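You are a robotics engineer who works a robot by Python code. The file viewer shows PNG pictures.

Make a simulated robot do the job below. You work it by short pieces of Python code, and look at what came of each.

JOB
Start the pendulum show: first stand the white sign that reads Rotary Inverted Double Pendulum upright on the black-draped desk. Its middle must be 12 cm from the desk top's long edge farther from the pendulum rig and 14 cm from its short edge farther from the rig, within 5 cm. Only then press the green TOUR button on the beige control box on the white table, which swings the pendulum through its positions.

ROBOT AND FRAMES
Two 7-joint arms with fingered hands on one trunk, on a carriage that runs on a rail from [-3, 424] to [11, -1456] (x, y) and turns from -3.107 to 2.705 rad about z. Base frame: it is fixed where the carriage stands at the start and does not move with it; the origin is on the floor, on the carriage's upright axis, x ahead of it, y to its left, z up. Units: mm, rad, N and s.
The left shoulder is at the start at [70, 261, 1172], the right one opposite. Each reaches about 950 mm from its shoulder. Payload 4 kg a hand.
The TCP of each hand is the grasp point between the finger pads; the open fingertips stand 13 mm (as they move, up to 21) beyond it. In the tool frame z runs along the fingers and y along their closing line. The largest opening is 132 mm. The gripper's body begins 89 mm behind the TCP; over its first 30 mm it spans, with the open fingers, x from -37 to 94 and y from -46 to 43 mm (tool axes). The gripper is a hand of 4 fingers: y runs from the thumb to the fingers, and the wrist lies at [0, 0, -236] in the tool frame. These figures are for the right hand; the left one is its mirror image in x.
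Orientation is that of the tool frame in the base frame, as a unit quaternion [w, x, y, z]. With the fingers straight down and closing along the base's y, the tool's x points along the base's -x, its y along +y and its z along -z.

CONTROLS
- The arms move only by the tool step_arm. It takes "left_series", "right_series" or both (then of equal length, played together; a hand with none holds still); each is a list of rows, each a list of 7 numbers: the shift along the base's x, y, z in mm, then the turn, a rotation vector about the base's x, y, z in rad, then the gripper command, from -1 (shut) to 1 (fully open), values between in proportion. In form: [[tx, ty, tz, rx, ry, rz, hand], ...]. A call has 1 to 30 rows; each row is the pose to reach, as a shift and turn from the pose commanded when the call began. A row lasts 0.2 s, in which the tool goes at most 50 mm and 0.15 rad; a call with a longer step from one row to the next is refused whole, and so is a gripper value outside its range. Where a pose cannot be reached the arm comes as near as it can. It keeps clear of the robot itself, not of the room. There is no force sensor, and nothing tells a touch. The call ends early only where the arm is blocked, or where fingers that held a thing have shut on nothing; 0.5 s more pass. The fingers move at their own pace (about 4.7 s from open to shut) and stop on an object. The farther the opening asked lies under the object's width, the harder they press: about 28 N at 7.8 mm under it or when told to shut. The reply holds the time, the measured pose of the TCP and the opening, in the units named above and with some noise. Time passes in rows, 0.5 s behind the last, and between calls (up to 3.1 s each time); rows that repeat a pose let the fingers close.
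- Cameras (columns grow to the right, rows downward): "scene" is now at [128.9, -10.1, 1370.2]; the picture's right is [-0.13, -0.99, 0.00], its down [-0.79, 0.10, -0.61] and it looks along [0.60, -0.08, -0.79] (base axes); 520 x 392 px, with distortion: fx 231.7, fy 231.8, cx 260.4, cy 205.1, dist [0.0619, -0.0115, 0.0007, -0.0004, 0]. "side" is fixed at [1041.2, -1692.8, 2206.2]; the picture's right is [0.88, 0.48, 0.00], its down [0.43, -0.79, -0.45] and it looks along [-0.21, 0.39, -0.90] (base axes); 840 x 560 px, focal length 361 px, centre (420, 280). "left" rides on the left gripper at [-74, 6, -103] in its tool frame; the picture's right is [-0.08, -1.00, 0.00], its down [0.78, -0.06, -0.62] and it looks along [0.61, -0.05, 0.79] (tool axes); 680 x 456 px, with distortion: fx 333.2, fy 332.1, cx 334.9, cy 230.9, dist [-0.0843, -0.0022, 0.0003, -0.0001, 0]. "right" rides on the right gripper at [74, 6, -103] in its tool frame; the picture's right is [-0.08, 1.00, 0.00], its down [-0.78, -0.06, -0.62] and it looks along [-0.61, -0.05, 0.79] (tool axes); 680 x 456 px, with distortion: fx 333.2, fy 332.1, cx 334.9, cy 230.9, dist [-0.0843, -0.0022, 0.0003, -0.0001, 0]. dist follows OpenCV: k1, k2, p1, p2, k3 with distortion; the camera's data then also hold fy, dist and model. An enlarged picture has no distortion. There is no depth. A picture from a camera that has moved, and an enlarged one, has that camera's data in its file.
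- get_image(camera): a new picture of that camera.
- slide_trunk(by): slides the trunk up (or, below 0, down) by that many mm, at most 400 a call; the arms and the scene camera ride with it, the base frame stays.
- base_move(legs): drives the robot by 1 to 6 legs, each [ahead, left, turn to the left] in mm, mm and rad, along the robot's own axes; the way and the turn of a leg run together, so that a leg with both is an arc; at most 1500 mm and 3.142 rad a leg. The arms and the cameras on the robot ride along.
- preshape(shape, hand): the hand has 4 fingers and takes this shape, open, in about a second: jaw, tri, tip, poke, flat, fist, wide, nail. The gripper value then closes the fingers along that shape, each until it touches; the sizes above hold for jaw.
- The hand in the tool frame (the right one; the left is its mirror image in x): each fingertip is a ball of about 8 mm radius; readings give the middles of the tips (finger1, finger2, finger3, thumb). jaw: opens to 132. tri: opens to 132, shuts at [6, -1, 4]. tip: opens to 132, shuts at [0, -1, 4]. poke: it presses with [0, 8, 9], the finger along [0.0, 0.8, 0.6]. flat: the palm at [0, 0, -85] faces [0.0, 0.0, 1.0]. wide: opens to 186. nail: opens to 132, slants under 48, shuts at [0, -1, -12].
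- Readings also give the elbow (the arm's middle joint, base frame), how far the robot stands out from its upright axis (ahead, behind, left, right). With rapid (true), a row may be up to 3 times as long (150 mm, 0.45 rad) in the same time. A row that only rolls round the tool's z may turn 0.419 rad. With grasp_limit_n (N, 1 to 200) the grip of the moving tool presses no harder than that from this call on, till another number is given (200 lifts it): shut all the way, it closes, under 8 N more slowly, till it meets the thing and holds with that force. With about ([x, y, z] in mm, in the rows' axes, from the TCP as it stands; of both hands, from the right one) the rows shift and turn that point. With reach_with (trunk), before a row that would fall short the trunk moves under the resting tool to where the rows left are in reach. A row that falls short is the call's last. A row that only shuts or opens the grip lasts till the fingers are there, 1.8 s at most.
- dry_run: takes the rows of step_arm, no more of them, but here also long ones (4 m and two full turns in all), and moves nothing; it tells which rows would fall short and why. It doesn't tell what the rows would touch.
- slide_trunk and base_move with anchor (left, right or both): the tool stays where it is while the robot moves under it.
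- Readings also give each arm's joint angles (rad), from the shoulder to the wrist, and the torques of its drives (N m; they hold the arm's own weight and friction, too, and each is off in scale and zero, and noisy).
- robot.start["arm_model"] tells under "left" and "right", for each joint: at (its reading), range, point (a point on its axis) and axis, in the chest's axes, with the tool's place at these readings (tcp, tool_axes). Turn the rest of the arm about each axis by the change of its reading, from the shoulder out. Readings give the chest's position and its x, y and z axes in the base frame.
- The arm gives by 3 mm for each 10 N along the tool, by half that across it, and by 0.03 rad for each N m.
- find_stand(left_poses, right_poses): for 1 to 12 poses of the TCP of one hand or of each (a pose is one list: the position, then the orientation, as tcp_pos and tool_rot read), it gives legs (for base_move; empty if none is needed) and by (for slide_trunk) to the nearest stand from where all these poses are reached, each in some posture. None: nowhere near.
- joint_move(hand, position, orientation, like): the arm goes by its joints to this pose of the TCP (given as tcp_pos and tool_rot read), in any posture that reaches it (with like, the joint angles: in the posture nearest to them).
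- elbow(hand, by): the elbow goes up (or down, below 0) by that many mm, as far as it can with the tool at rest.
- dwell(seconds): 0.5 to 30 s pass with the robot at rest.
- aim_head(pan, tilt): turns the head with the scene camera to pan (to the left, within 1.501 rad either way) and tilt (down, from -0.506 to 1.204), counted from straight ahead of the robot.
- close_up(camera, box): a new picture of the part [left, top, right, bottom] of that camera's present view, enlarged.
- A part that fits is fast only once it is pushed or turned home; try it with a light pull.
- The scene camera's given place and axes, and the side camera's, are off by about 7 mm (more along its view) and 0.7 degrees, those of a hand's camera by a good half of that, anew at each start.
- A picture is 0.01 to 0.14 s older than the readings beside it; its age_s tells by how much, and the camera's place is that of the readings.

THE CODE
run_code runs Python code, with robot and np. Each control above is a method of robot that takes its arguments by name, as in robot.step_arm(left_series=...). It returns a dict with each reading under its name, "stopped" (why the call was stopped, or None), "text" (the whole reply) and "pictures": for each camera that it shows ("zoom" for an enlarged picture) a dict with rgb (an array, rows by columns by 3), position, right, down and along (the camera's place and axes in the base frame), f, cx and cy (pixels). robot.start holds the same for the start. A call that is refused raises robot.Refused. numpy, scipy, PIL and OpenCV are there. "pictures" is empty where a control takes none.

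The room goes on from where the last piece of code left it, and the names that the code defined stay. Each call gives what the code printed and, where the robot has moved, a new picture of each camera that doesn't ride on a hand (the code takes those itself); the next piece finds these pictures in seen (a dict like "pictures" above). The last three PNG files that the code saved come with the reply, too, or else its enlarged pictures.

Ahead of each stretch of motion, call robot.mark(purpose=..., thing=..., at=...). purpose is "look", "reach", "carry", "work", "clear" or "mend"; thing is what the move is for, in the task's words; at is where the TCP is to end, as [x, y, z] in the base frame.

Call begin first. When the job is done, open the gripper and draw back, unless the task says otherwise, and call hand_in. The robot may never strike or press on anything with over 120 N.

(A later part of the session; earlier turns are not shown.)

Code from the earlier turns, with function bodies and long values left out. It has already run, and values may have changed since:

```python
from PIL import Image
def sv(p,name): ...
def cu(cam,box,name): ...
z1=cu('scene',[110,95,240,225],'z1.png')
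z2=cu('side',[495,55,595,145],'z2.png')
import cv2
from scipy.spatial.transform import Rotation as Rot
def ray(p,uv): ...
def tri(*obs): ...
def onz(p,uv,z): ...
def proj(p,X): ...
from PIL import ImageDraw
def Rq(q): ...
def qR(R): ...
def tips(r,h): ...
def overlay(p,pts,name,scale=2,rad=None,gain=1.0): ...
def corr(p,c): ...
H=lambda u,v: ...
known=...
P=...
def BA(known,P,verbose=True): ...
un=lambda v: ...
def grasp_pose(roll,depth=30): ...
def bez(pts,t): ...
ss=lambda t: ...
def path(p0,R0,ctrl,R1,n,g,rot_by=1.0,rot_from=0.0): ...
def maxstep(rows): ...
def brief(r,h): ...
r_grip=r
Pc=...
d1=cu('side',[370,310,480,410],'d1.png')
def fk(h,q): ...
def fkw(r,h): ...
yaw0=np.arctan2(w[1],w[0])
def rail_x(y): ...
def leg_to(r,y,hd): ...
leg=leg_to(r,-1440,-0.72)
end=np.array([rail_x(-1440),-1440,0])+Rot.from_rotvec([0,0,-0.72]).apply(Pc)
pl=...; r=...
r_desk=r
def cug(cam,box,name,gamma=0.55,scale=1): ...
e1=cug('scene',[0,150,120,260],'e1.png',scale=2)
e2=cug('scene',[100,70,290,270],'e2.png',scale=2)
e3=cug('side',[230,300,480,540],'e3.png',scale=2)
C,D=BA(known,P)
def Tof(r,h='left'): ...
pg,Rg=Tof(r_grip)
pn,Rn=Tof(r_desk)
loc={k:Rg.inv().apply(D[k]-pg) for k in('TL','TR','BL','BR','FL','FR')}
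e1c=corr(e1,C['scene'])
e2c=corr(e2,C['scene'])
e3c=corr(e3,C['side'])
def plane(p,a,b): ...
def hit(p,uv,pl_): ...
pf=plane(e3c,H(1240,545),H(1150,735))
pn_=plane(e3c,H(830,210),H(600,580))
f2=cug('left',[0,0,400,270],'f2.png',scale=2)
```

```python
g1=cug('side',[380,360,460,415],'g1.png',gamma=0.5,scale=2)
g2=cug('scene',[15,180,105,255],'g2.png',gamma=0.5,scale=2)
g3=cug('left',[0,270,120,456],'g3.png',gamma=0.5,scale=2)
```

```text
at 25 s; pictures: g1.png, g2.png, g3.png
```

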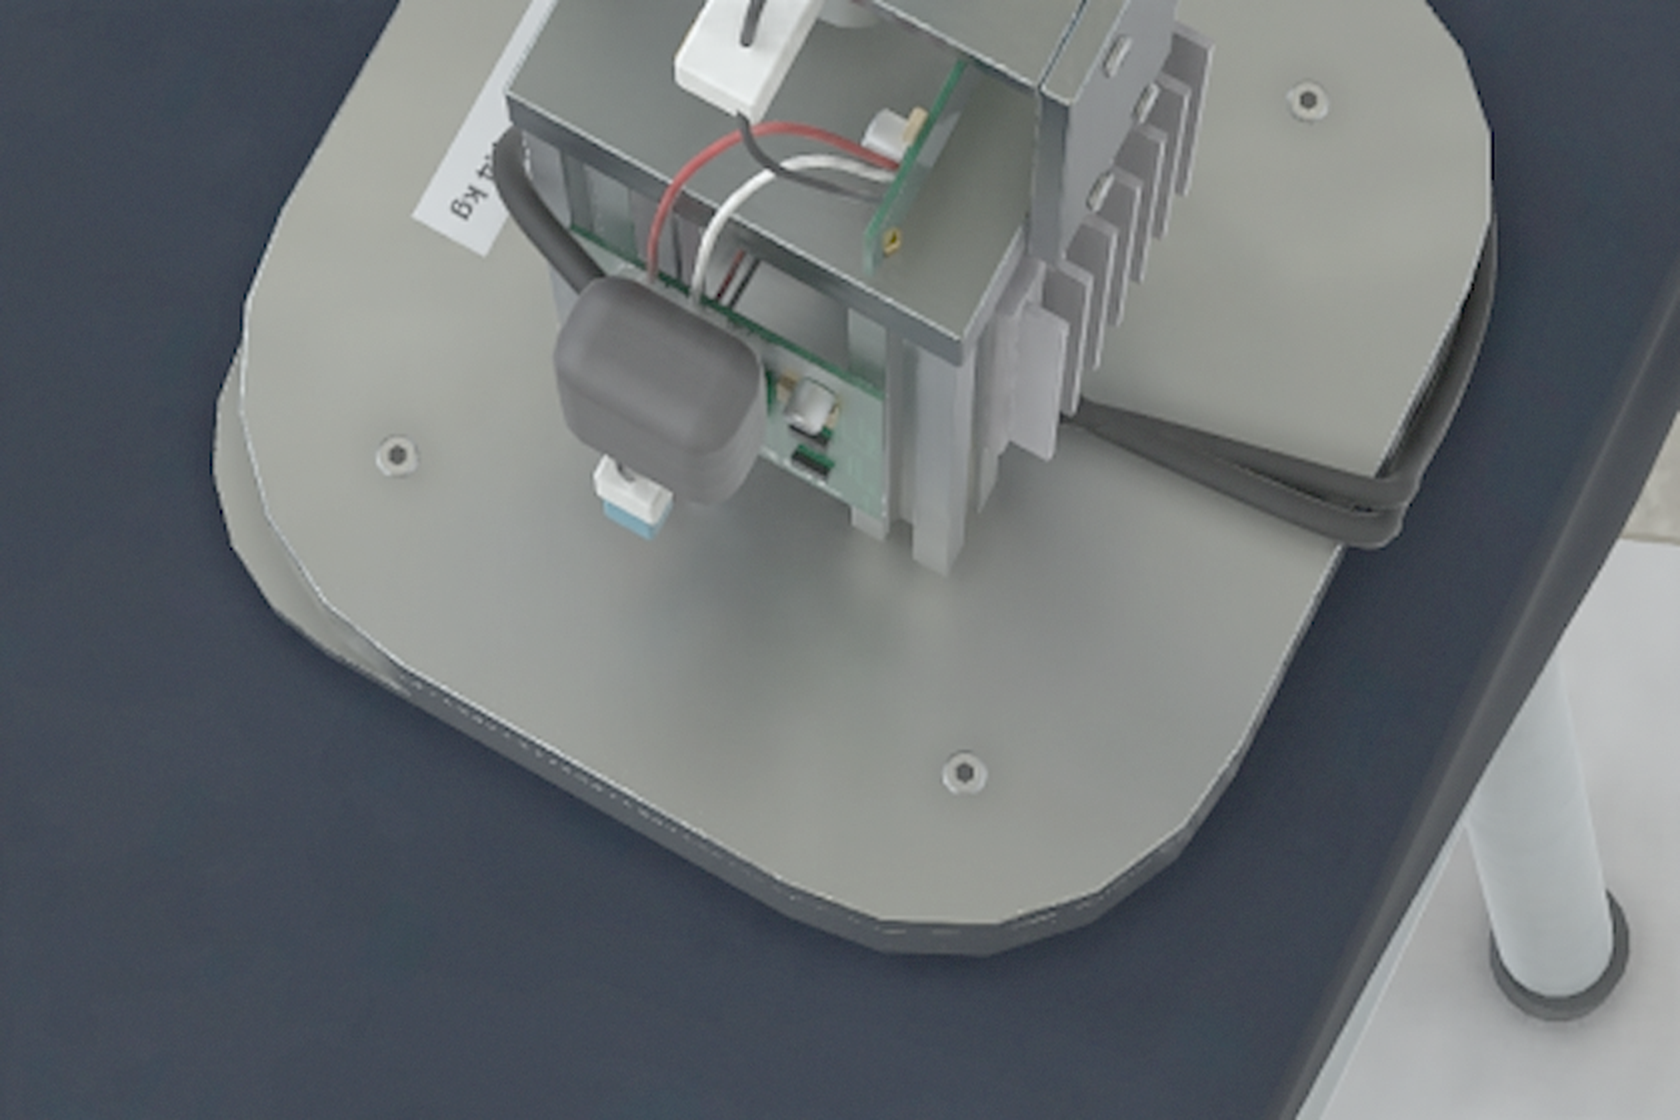

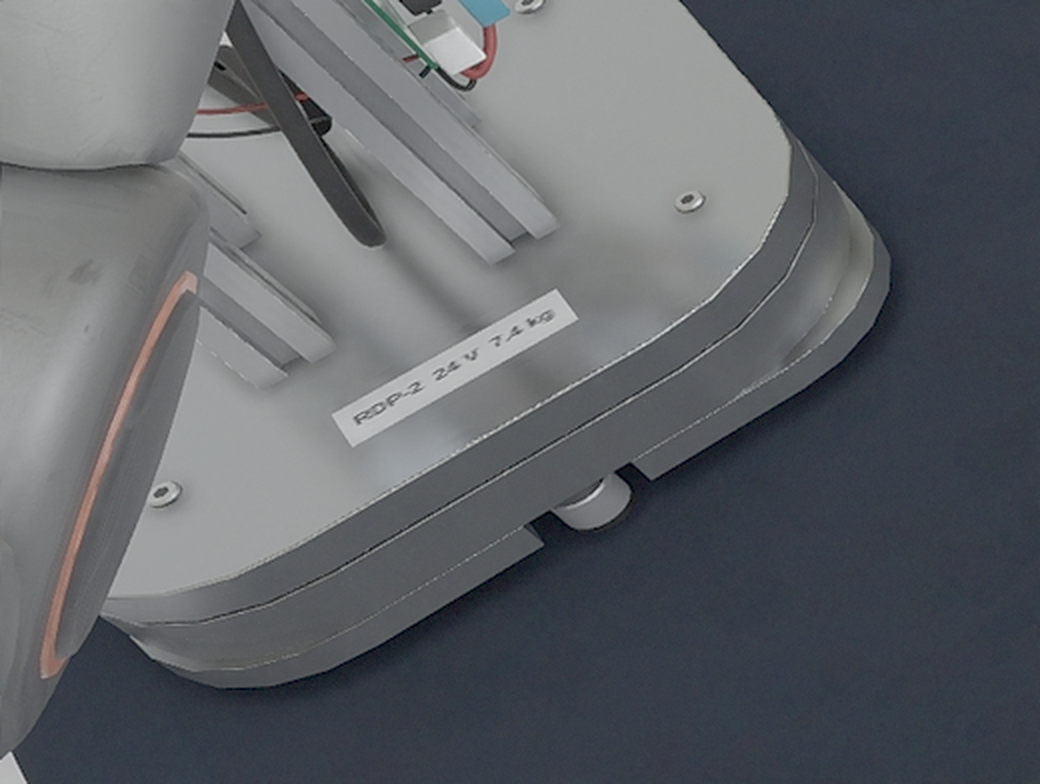

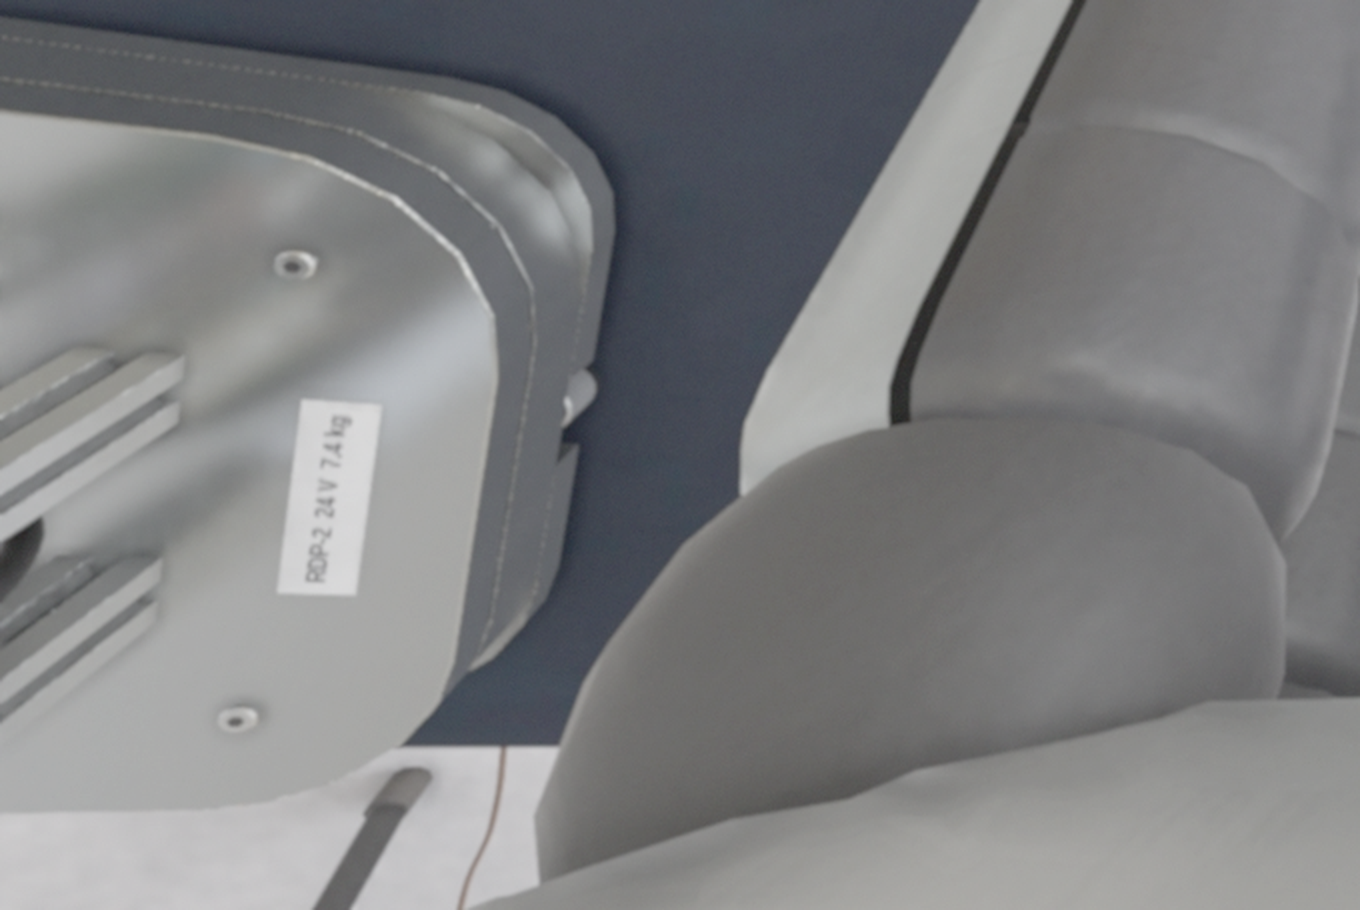

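```python
P['r1'].append(('left',g3,H(293,266))); P['r3'].append(('left',g3,H(382,406)))
P['r4']=[('scene',g2,H(162,493)),('left',g3,H(236,721))]
P['notch']=[('scene',g2,H(543,544)),('left',g3,H(579,444))]
C,D=BA(known,P,verbose=False)
print({k:D[k] for k in('r1','r2','r3','r4','notch','BL','BR2','TR2','green')})
g1c=corr(g1,C['side']);g2c=corr(g2,C['scene']);g3c=corr(g3,C['left'])
ztp=D['r3'][2]
te=[onz(g2c,H(*uv),ztp) for uv in[(350,517),(620,358)]];print('top plate edge',te, onz(g1c,H(340,105),ztp))
px=(te[0],un(np.cross(te[1]-te[0],[0,0,1])))
print('bottom',[hit(g2c,H(*uv),px) for uv in[(543,544),(650,480),(780,404),(400,629)]])
print('bottom L',[hit(g3c,H(*uv),px) for uv in[(579,444),(595,358),(612,250)]])
def ortho(p,z,name,x0=520,x1=1100,y0=-2000,y1=-1220,s=1.5,gamma=0.45):
    xs=np.arange(x0,x1,1/s);ys=np.arange(y1,y0,-1/s);X,Y=np.meshgrid(xs,ys)
    d=np.stack([X,Y,np.full_like(X,z)],-1)-p['position'];a=d@p['along']
    u=p['cx']+p['f']*(d@p['right'])/a-.5;v=p['cy']+p['f']*(d@p['down'])/a-.5
    im=cv2.remap(np.asarray(p['rgb']).astype('uint8'),u.astype('f4'),v.astype('f4'),cv2.INTER_LINEAR)
    im=Image.fromarray(np.clip(255*(im/140.)**gamma,0,255).astype('uint8'));dr=ImageDraw.Draw(im)
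    for x in range(600,x1,100): dr.line([((x-x0)*s,0),((x-x0)*s,im.height)],fill=(255,80,80));dr.text(((x-x0)*s+2,2),str(x),fill=(255,0,0))
    for y in range(-1900,y1,100): dr.line([(0,(y1-y)*s),(im.width,(y1-y)*s)],fill=(255,80,80));dr.text((2,(y1-y)*s+2),str(y),fill=(255,0,0))
    im.save(name)
ortho(corr(e3,C['side']),743,'ortho.png')
f2c=corr(f2,C['left']);print('short edge, left cam',onz(f2c,H(470,2),743),onz(f2c,H(870,186),743))
```

```text
{'r1': array([  836.468, -1506.842,   793.257]), 'r2': array([  955.956, -1505.509,   792.747]), 'r3': array([  816.529, -1467.195,   791.81 ]), 'r4': array([  836.409, -1366.338,   792.452]), 'notch': array([  793.718, -1421.66 ,   746.965]), 'BL': array([625.175, 228.868, 742.671]), 'BR2': array([  548.352, -1927.635,   885.483]), 'TR2': array([  601.85 , -1913.737,  1091.874]), 'green': array([ 789.238, -385.934,  823.18 ])}
top plate edge [array([  791.397, -1398.12 ,   791.81 ]), array([  792.962, -1469.123,   791.81 ])] [  792.812 -1454.731   791.81 ]
bottom [array([  791.92 , -1421.859,   749.002]), array([  792.578, -1451.71 ,   748.458]), array([  793.406, -1489.287,   747.19 ]), array([  791.082, -1383.84 ,   749.859])]
bottom L [array([  791.989, -1424.963,   750.555]), array([  792.629, -1454.003,   748.62 ]), array([  793.441, -1490.868,   747.833])]
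short edge, left cam [  787.01  -1926.896   743.   ] [  645.143 -1927.798   743.   ]
at 25 s; pictures: ortho.png
```

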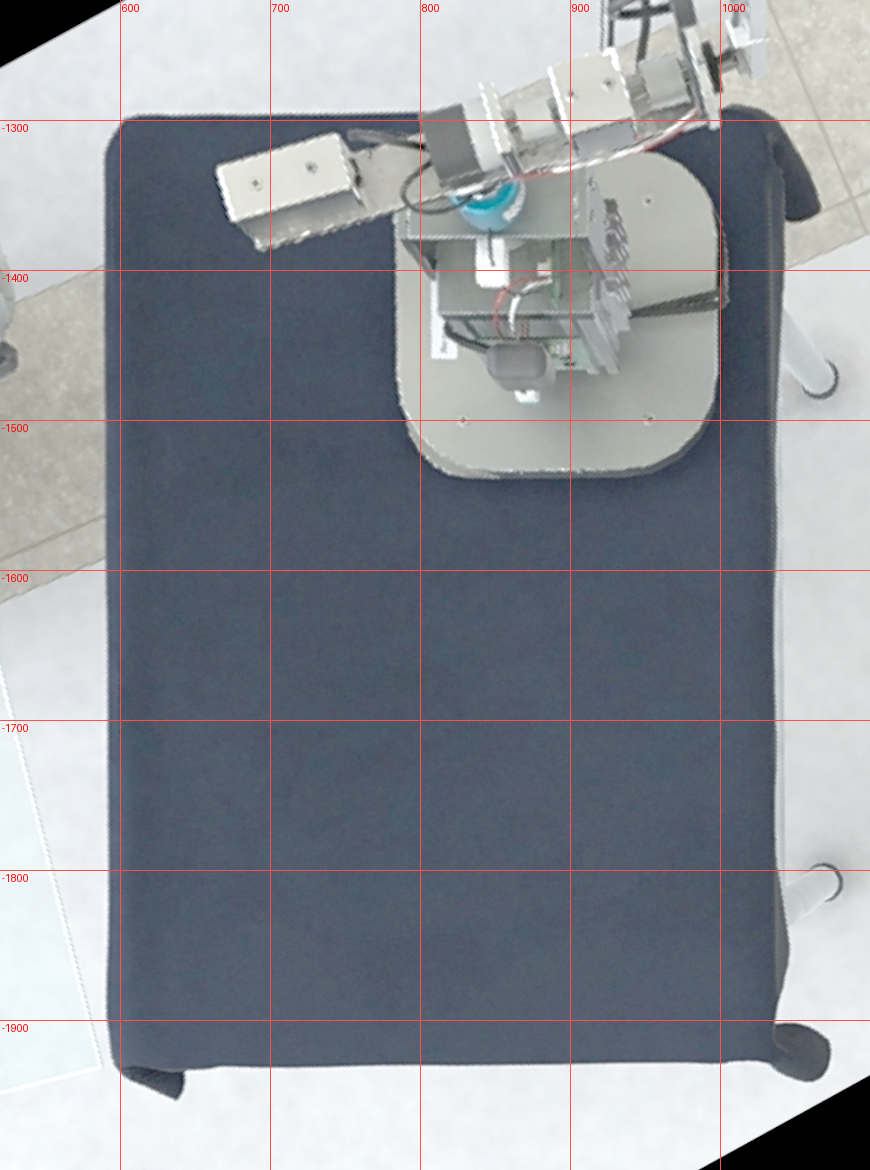

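```python
mid_loc=0.5*(np.mean([loc[k] for k in('TL','TR','BL','BR')],0)+np.mean([loc[k] for k in('FL','FR','BL','BR')],0))
RP=Rot.from_rotvec([0,0,-np.pi/2+0.005-yaw0])*Rg
PP=np.array([723,-1777,0.])-RP.apply(mid_loc); PP[2]=744.5-np.mean([RP.apply(loc[k])[2] for k in('BL','BR')])
print(PP,{k:PP+RP.apply(loc[k]) for k in loc})
rows=path(pn,Rn,[[PP[0]-20,PP[1],pn[2]-10],[PP[0],PP[1],PP[2]+70],PP+[0,0,15],PP],RP,16,-1,rot_by=0.6)
print(maxstep(rows)); dr=robot.dry_run(left_series=rows); print(dr['text'])
if dr['text'].startswith('every row'):
    robot.mark(purpose='carry',thing='white sign',at=PP.tolist())
    r=robot.step_arm(left_series=rows); brief(r,'left'); r_set=r
    pl=robot.get_image(camera='left')['pictures']['left']; sv(pl,'l.png')
    h1=cug('scene',[60,90,260,260],'h1.png',scale=2)
    h2=cug('side',[260,300,480,520],'h2.png',scale=2)
```

```text
[  738.47  -1774.393   919.535] {'TL': array([  741.411, -1626.799,   950.897]), 'TR': array([  742.913, -1927.189,   950.934]), 'BL': array([  686.685, -1627.235,   744.503]), 'BR': array([  687.469, -1928.264,   744.497]), 'FL': array([  774.061, -1626.135,   744.503]), 'FR': array([  777.306, -1924.879,   744.503])}
(np.float64(29.802703571752822), np.float64(0.03761100208900289))
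every row is in reach
left fingertips at the last pose, as now bent (base frame): [[746.0, -1796.0, 925.0], [743.0, -1775.0, 915.0], [741.0, -1754.0, 906.0], [728.0, -1775.0, 920.0]]
None {'time_s': 28.2, 'left_tcp_pos': [739.5, -1774.1, 919.4], 'left_tool_rot': [0.065, 0.661, 0.708, -0.238], 'left_opening': 0.9, 'left_shape': 'jaw', 'left_fingertips': [[-23.5, 6.1, 3.8], [0.2, 5.9, 4.2], [22.8, 5.6, 4.0], [-0.2, -10.0, 3.3]], 'left_joint angles': [1.244, 0.37, -0.695, 0.593, -1.883, 1.559, -2.318], 'left_joint torques': [40.52, 0.87, 9.93, 5.39, 2.36, -0.49, -0.05], 'left_elbow': [570.2, -1428.9, 1084.0], 'robot x, y, heading': [13.0, -1454.5, -0.692], 'chest position': [12.7, -1452.7, 1173.1], 'head pan, tilt': [-0.127, 0.918]}
at 30 s; pictures: scene, side, l.png, h1.png, h2.png
```

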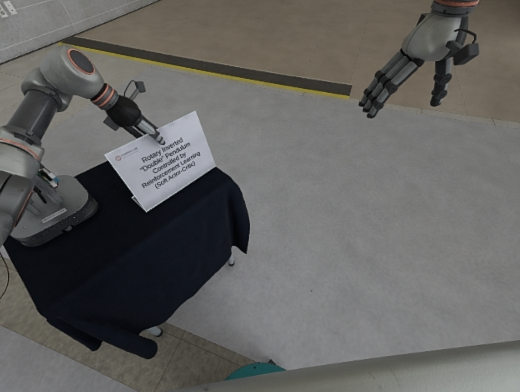

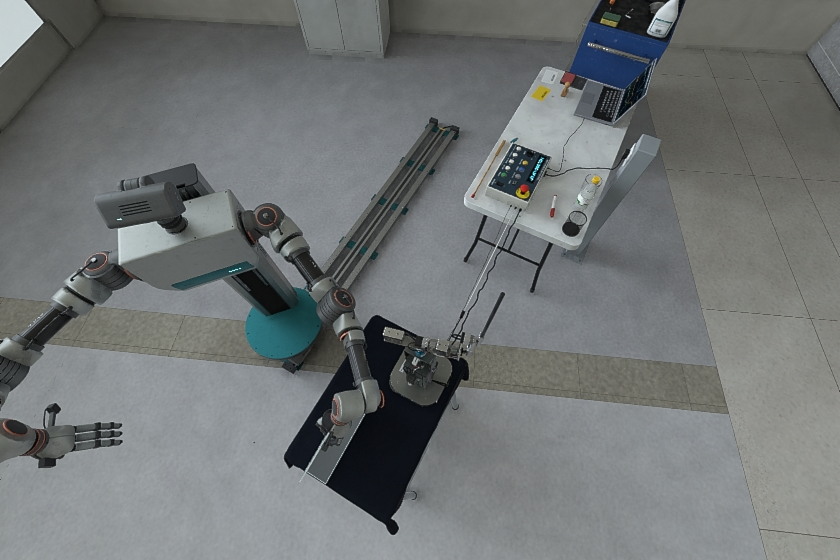

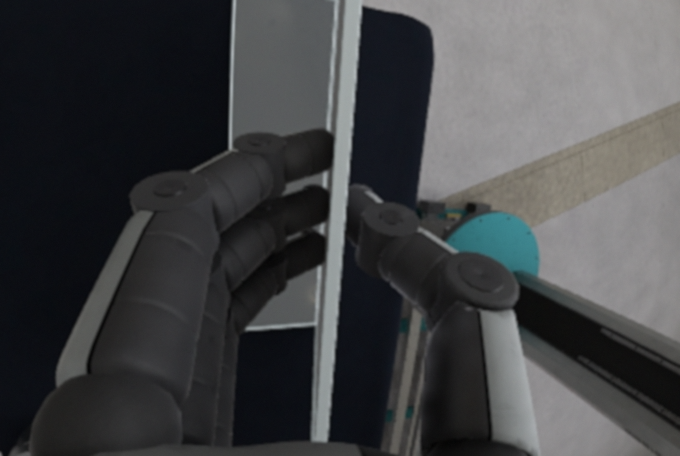

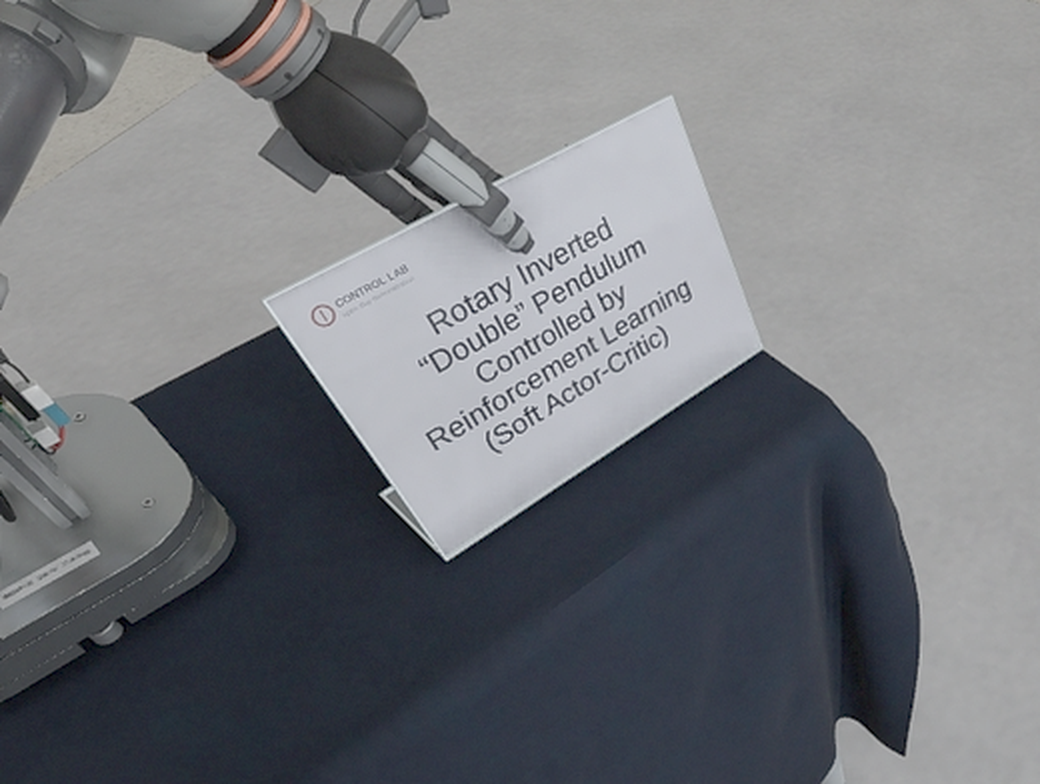

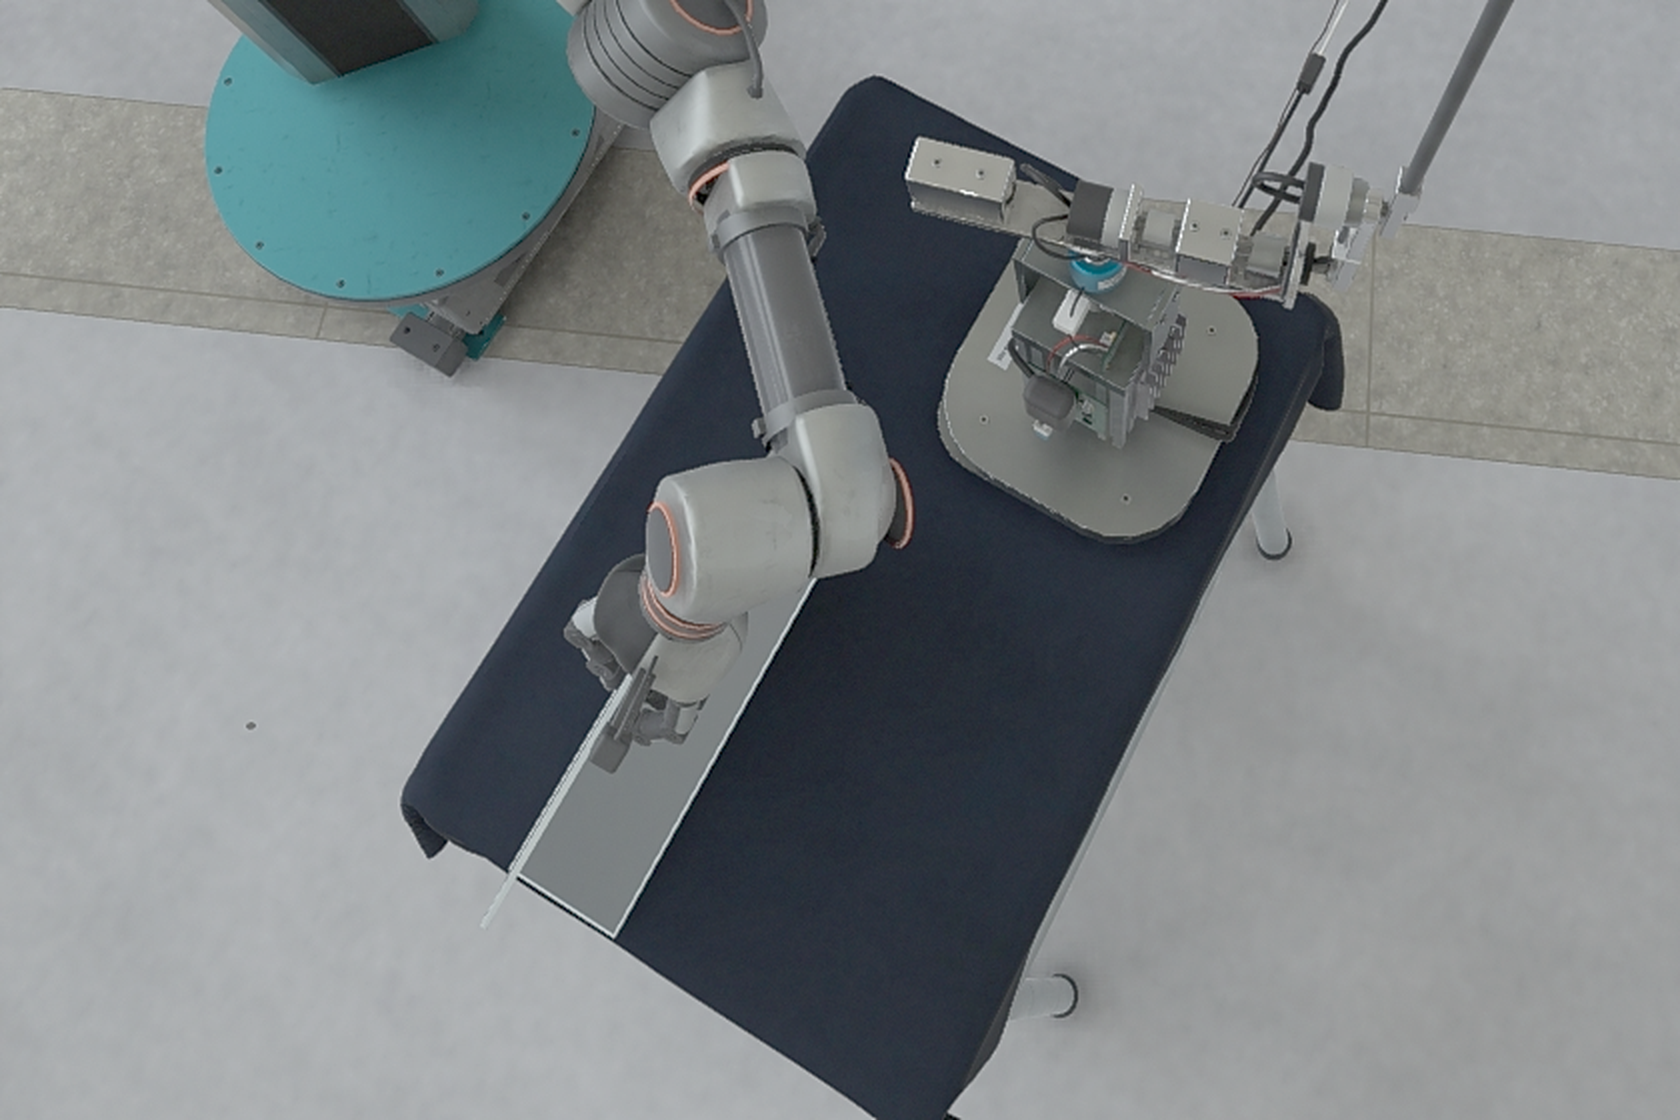

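```python
robot.mark(purpose='carry',thing='white sign',at=(PP-[0,0,4]).tolist())
r=robot.step_arm(left_series=[[0,0,-2,0,0,0,-1],[0,0,-4,0,0,0,-1]]); brief(r,'left')
pl2=robot.get_image(camera='left'); print(pl2.get('left_joint torques'),pl2.get('left_tcp_pos')); sv(pl2['pictures']['left'],'l.png')
h3=cug('scene',[120,165,200,225],'h3.png',scale=2)
```

```text
None {'time_s': 30.7, 'left_tcp_pos': [738.7, -1773.1, 916.9], 'left_tool_rot': [0.065, 0.661, 0.708, -0.238], 'left_opening': 0.9, 'left_shape': 'jaw', 'left_fingertips': [[-23.5, 6.1, 3.8], [0.2, 5.9, 4.2], [22.8, 5.6, 4.0], [-0.2, -10.0, 3.3]], 'left_joint angles': [1.239, 0.372, -0.696, 0.595, -1.883, 1.553, -2.32], 'left_joint torques': [41.39, 0.4, 10.52, 4.8, 2.31, -0.36, -0.08], 'left_elbow': [571.0, -1427.4, 1076.6], 'robot x, y, heading': [13.0, -1454.5, -0.692], 'chest position': [12.1, -1453.6, 1172.4], 'head pan, tilt': [-0.127, 0.918]}
None None
at 32 s; pictures: scene, side, l.png, h3.png
```

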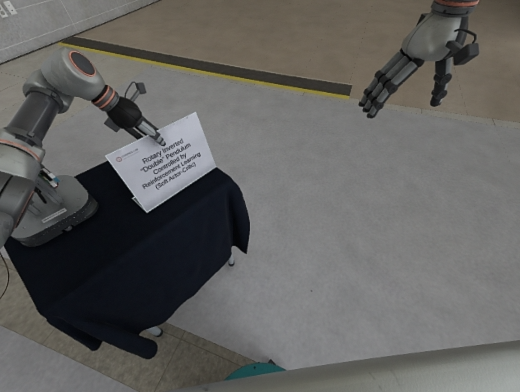

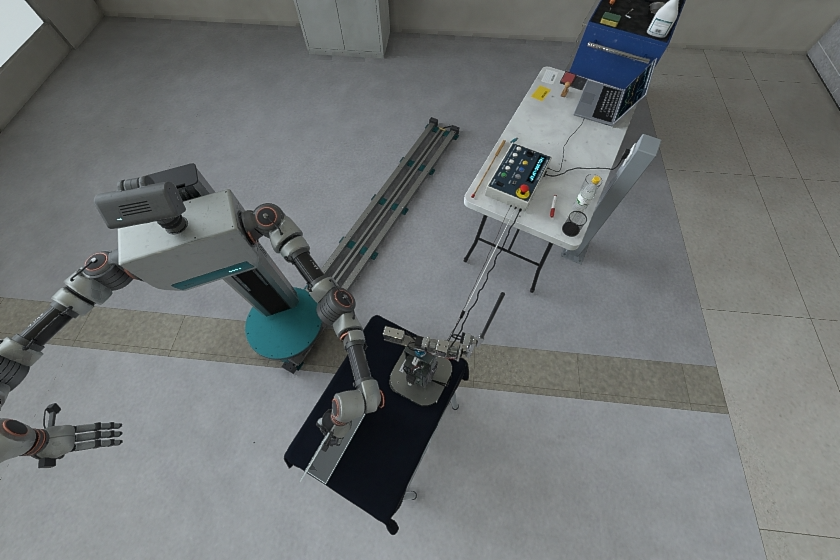

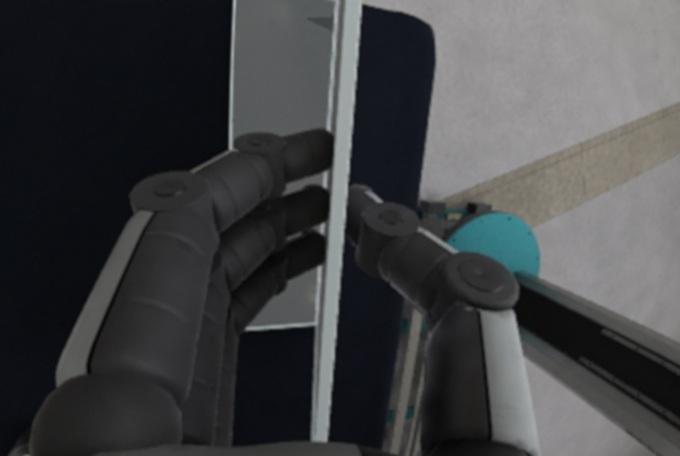

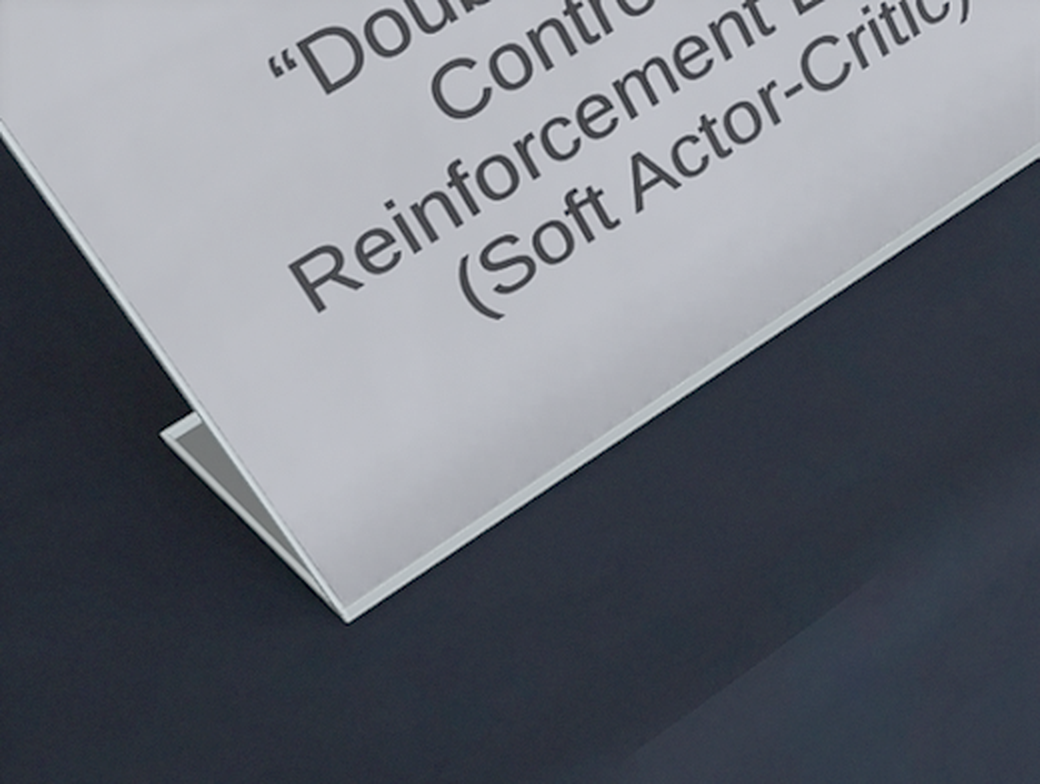

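```python
r=robot.step_arm(left_series=[[0,0,-2,0,0,0,-1],[0,0,-3.5,0,0,0,-1]]); brief(r,'left')
pl2=robot.get_image(camera='left'); sv(pl2['pictures']['left'],'l.png')
h3=cug('scene',[120,165,200,225],'h3.png',scale=2)
```

```text
None {'time_s': 35.1, 'left_tcp_pos': [739.3, -1773.8, 916.1], 'left_tool_rot': [0.065, 0.661, 0.708, -0.239], 'left_opening': 0.9, 'left_shape': 'jaw', 'left_fingertips': [[-23.5, 6.1, 3.8], [0.2, 5.9, 4.2], [22.8, 5.6, 4.0], [-0.2, -10.0, 3.3]], 'left_joint angles': [1.239, 0.368, -0.696, 0.585, -1.881, 1.55, -2.328], 'left_joint torques': [35.67, -0.17, 7.09, 3.98, 0.93, -0.15, -0.08], 'left_elbow': [569.7, -1430.9, 1077.9], 'robot x, y, heading': [13.0, -1454.5, -0.692], 'chest position': [10.8, -1453.1, 1173.1], 'head pan, tilt': [-0.127, 0.918]}
at 36 s; pictures: scene, side, l.png, h3.png
```

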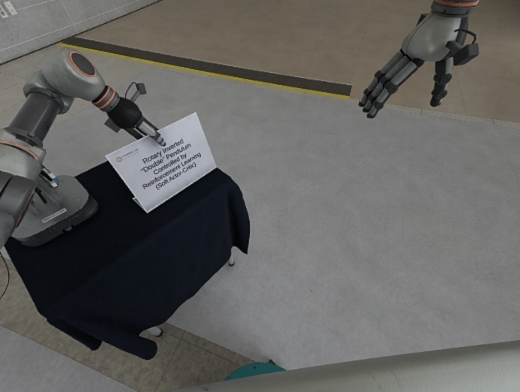

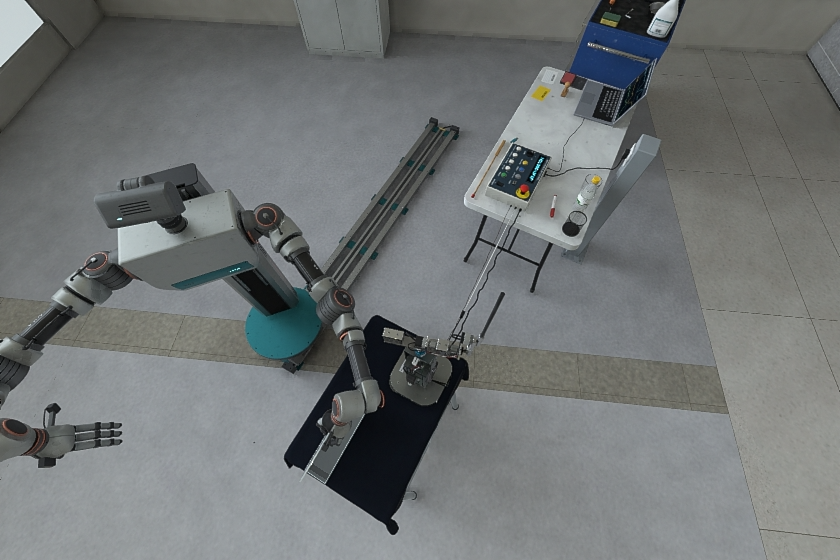

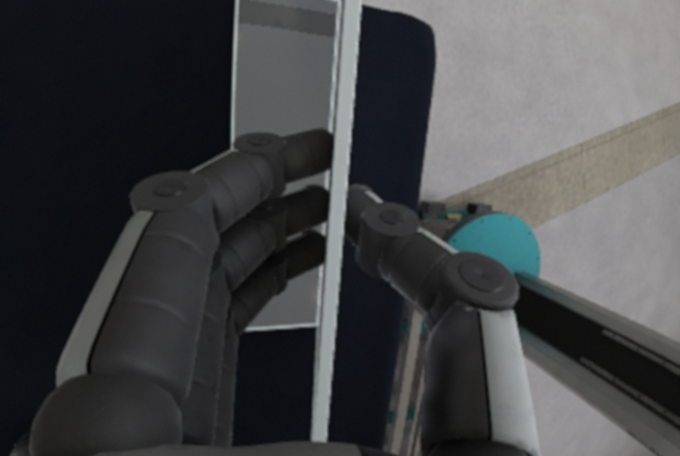

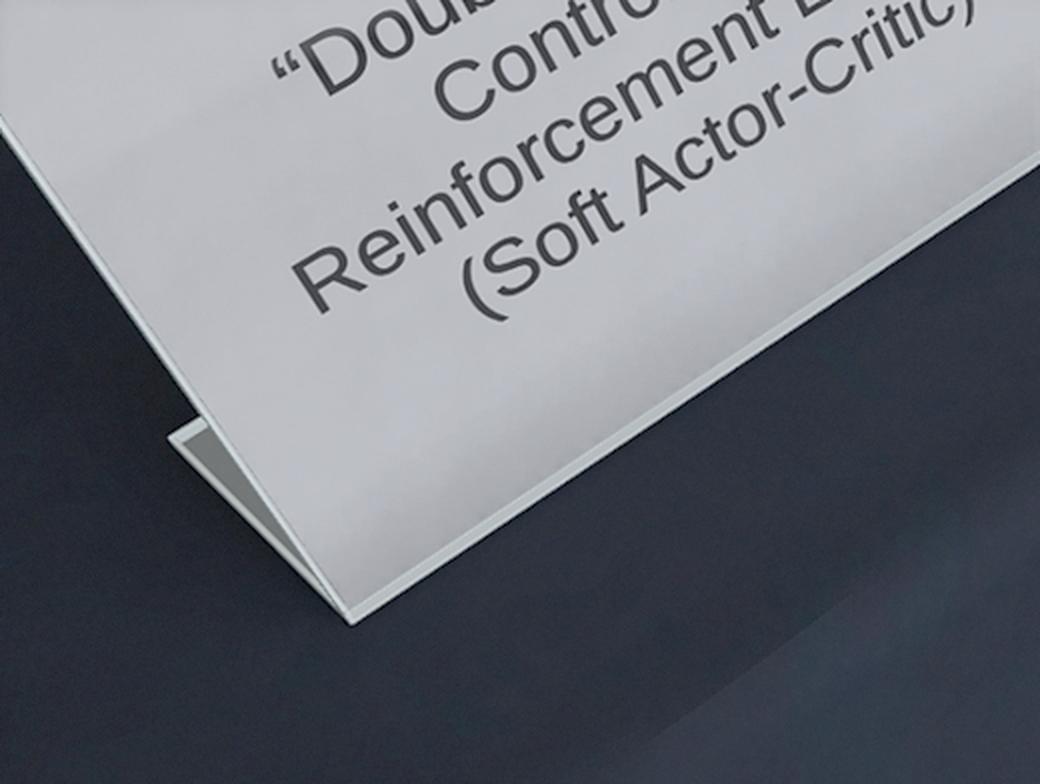

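```python
p0=PP-[0,0,7.5]; Pb=np.array([540,-1640,1030.])
g_=-0.1
rows=path(p0,RP,[p0+[22,12,100],p0+[10,30,135],Pb],RP,13,g_)
for r_ in rows[:7]: print(np.round(r_[:3]), round(r_[0]*0.966-r_[2]*0.257,1))
dr=robot.dry_run(left_series=rows); print(maxstep(rows),dr['text'])
if dr['text'].startswith('every row'):
    robot.mark(purpose='clear',thing='white sign',at=Pb.tolist())
    r=robot.step_arm(left_series=[[0,0,0,0,0,0,g_]]); brief(r,'left')
    pl2=robot.get_image(camera='left'); sv(pl2['pictures']['left'],'l.png')
    if r['left_opening']>45:
        r=robot.step_arm(left_series=rows); brief(r,'left')
    h1=cug('scene',[60,90,260,260],'h1.png',scale=2)
    h2=cug('side',[260,300,480,540],'h2.png',scale=2)
```

```text
[1. 1. 5.] -0.2
[ 4.  2. 18.] -1.1
[ 7.  5. 37.] -3.1
[ 8. 10. 58.] -7.3
[ 5. 17. 78.] -15.4
[-5. 26. 96.] -29.3
[-23.  40. 109.] -50.3
(np.float64(43.98386148066622), np.float64(0.0)) every row is in reach
left fingertips at the last pose, as now bent (base frame): [[548.0, -1662.0, 1035.0], [545.0, -1641.0, 1026.0], [542.0, -1620.0, 1017.0], [530.0, -1640.0, 1031.0]]
None {'time_s': 37.4, 'left_tcp_pos': [738.4, -1773.6, 913.1], 'left_tool_rot': [0.065, 0.661, 0.708, -0.238], 'left_opening': 58.4, 'left_shape': 'jaw', 'left_fingertips': [[-23.4, 36.4, 4.7], [-0.6, 37.2, 5.2], [22.9, 36.8, 4.7], [0.2, -39.0, 3.5]], 'left_joint angles': [1.236, 0.368, -0.696, 0.585, -1.881, 1.548, -2.328], 'left_joint torques': [38.19, 0.32, 8.3, 4.99, 1.46, -0.25, -0.12], 'left_elbow': [571.4, -1431.7, 1079.1], 'robot x, y, heading': [13.0, -1454.5, -0.692], 'chest position': [11.1, -1453.3, 1172.9], 'head pan, tilt': [-0.127, 0.918]}
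None {'time_s': 41.6, 'left_tcp_pos': [540.0, -1639.3, 1030.5], 'left_tool_rot': [0.065, 0.661, 0.708, -0.238], 'left_opening': 58.9, 'left_shape': 'jaw', 'left_fingertips': [[-23.4, 36.4, 4.7], [-0.6, 37.2, 5.2], [22.9, 36.8, 4.7], [0.2, -39.0, 3.5]], 'left_joint angles': [1.04, 0.798, -0.651, 1.791, -1.578, 1.71, -1.539], 'left_joint torques': [26.53, 1.82, 12.55, 1.54, 1.29, -0.49, -0.17], 'left_elbow': [588.3, -1265.6, 1054.7], 'robot x, y, heading': [13.0, -1454.5, -0.692], 'chest position': [10.9, -1454.0, 1173.3], 'head pan, tilt': [-0.127, 0.918]}
at 42 s; pictures: scene, side, l.png, h1.png, h2.png
```

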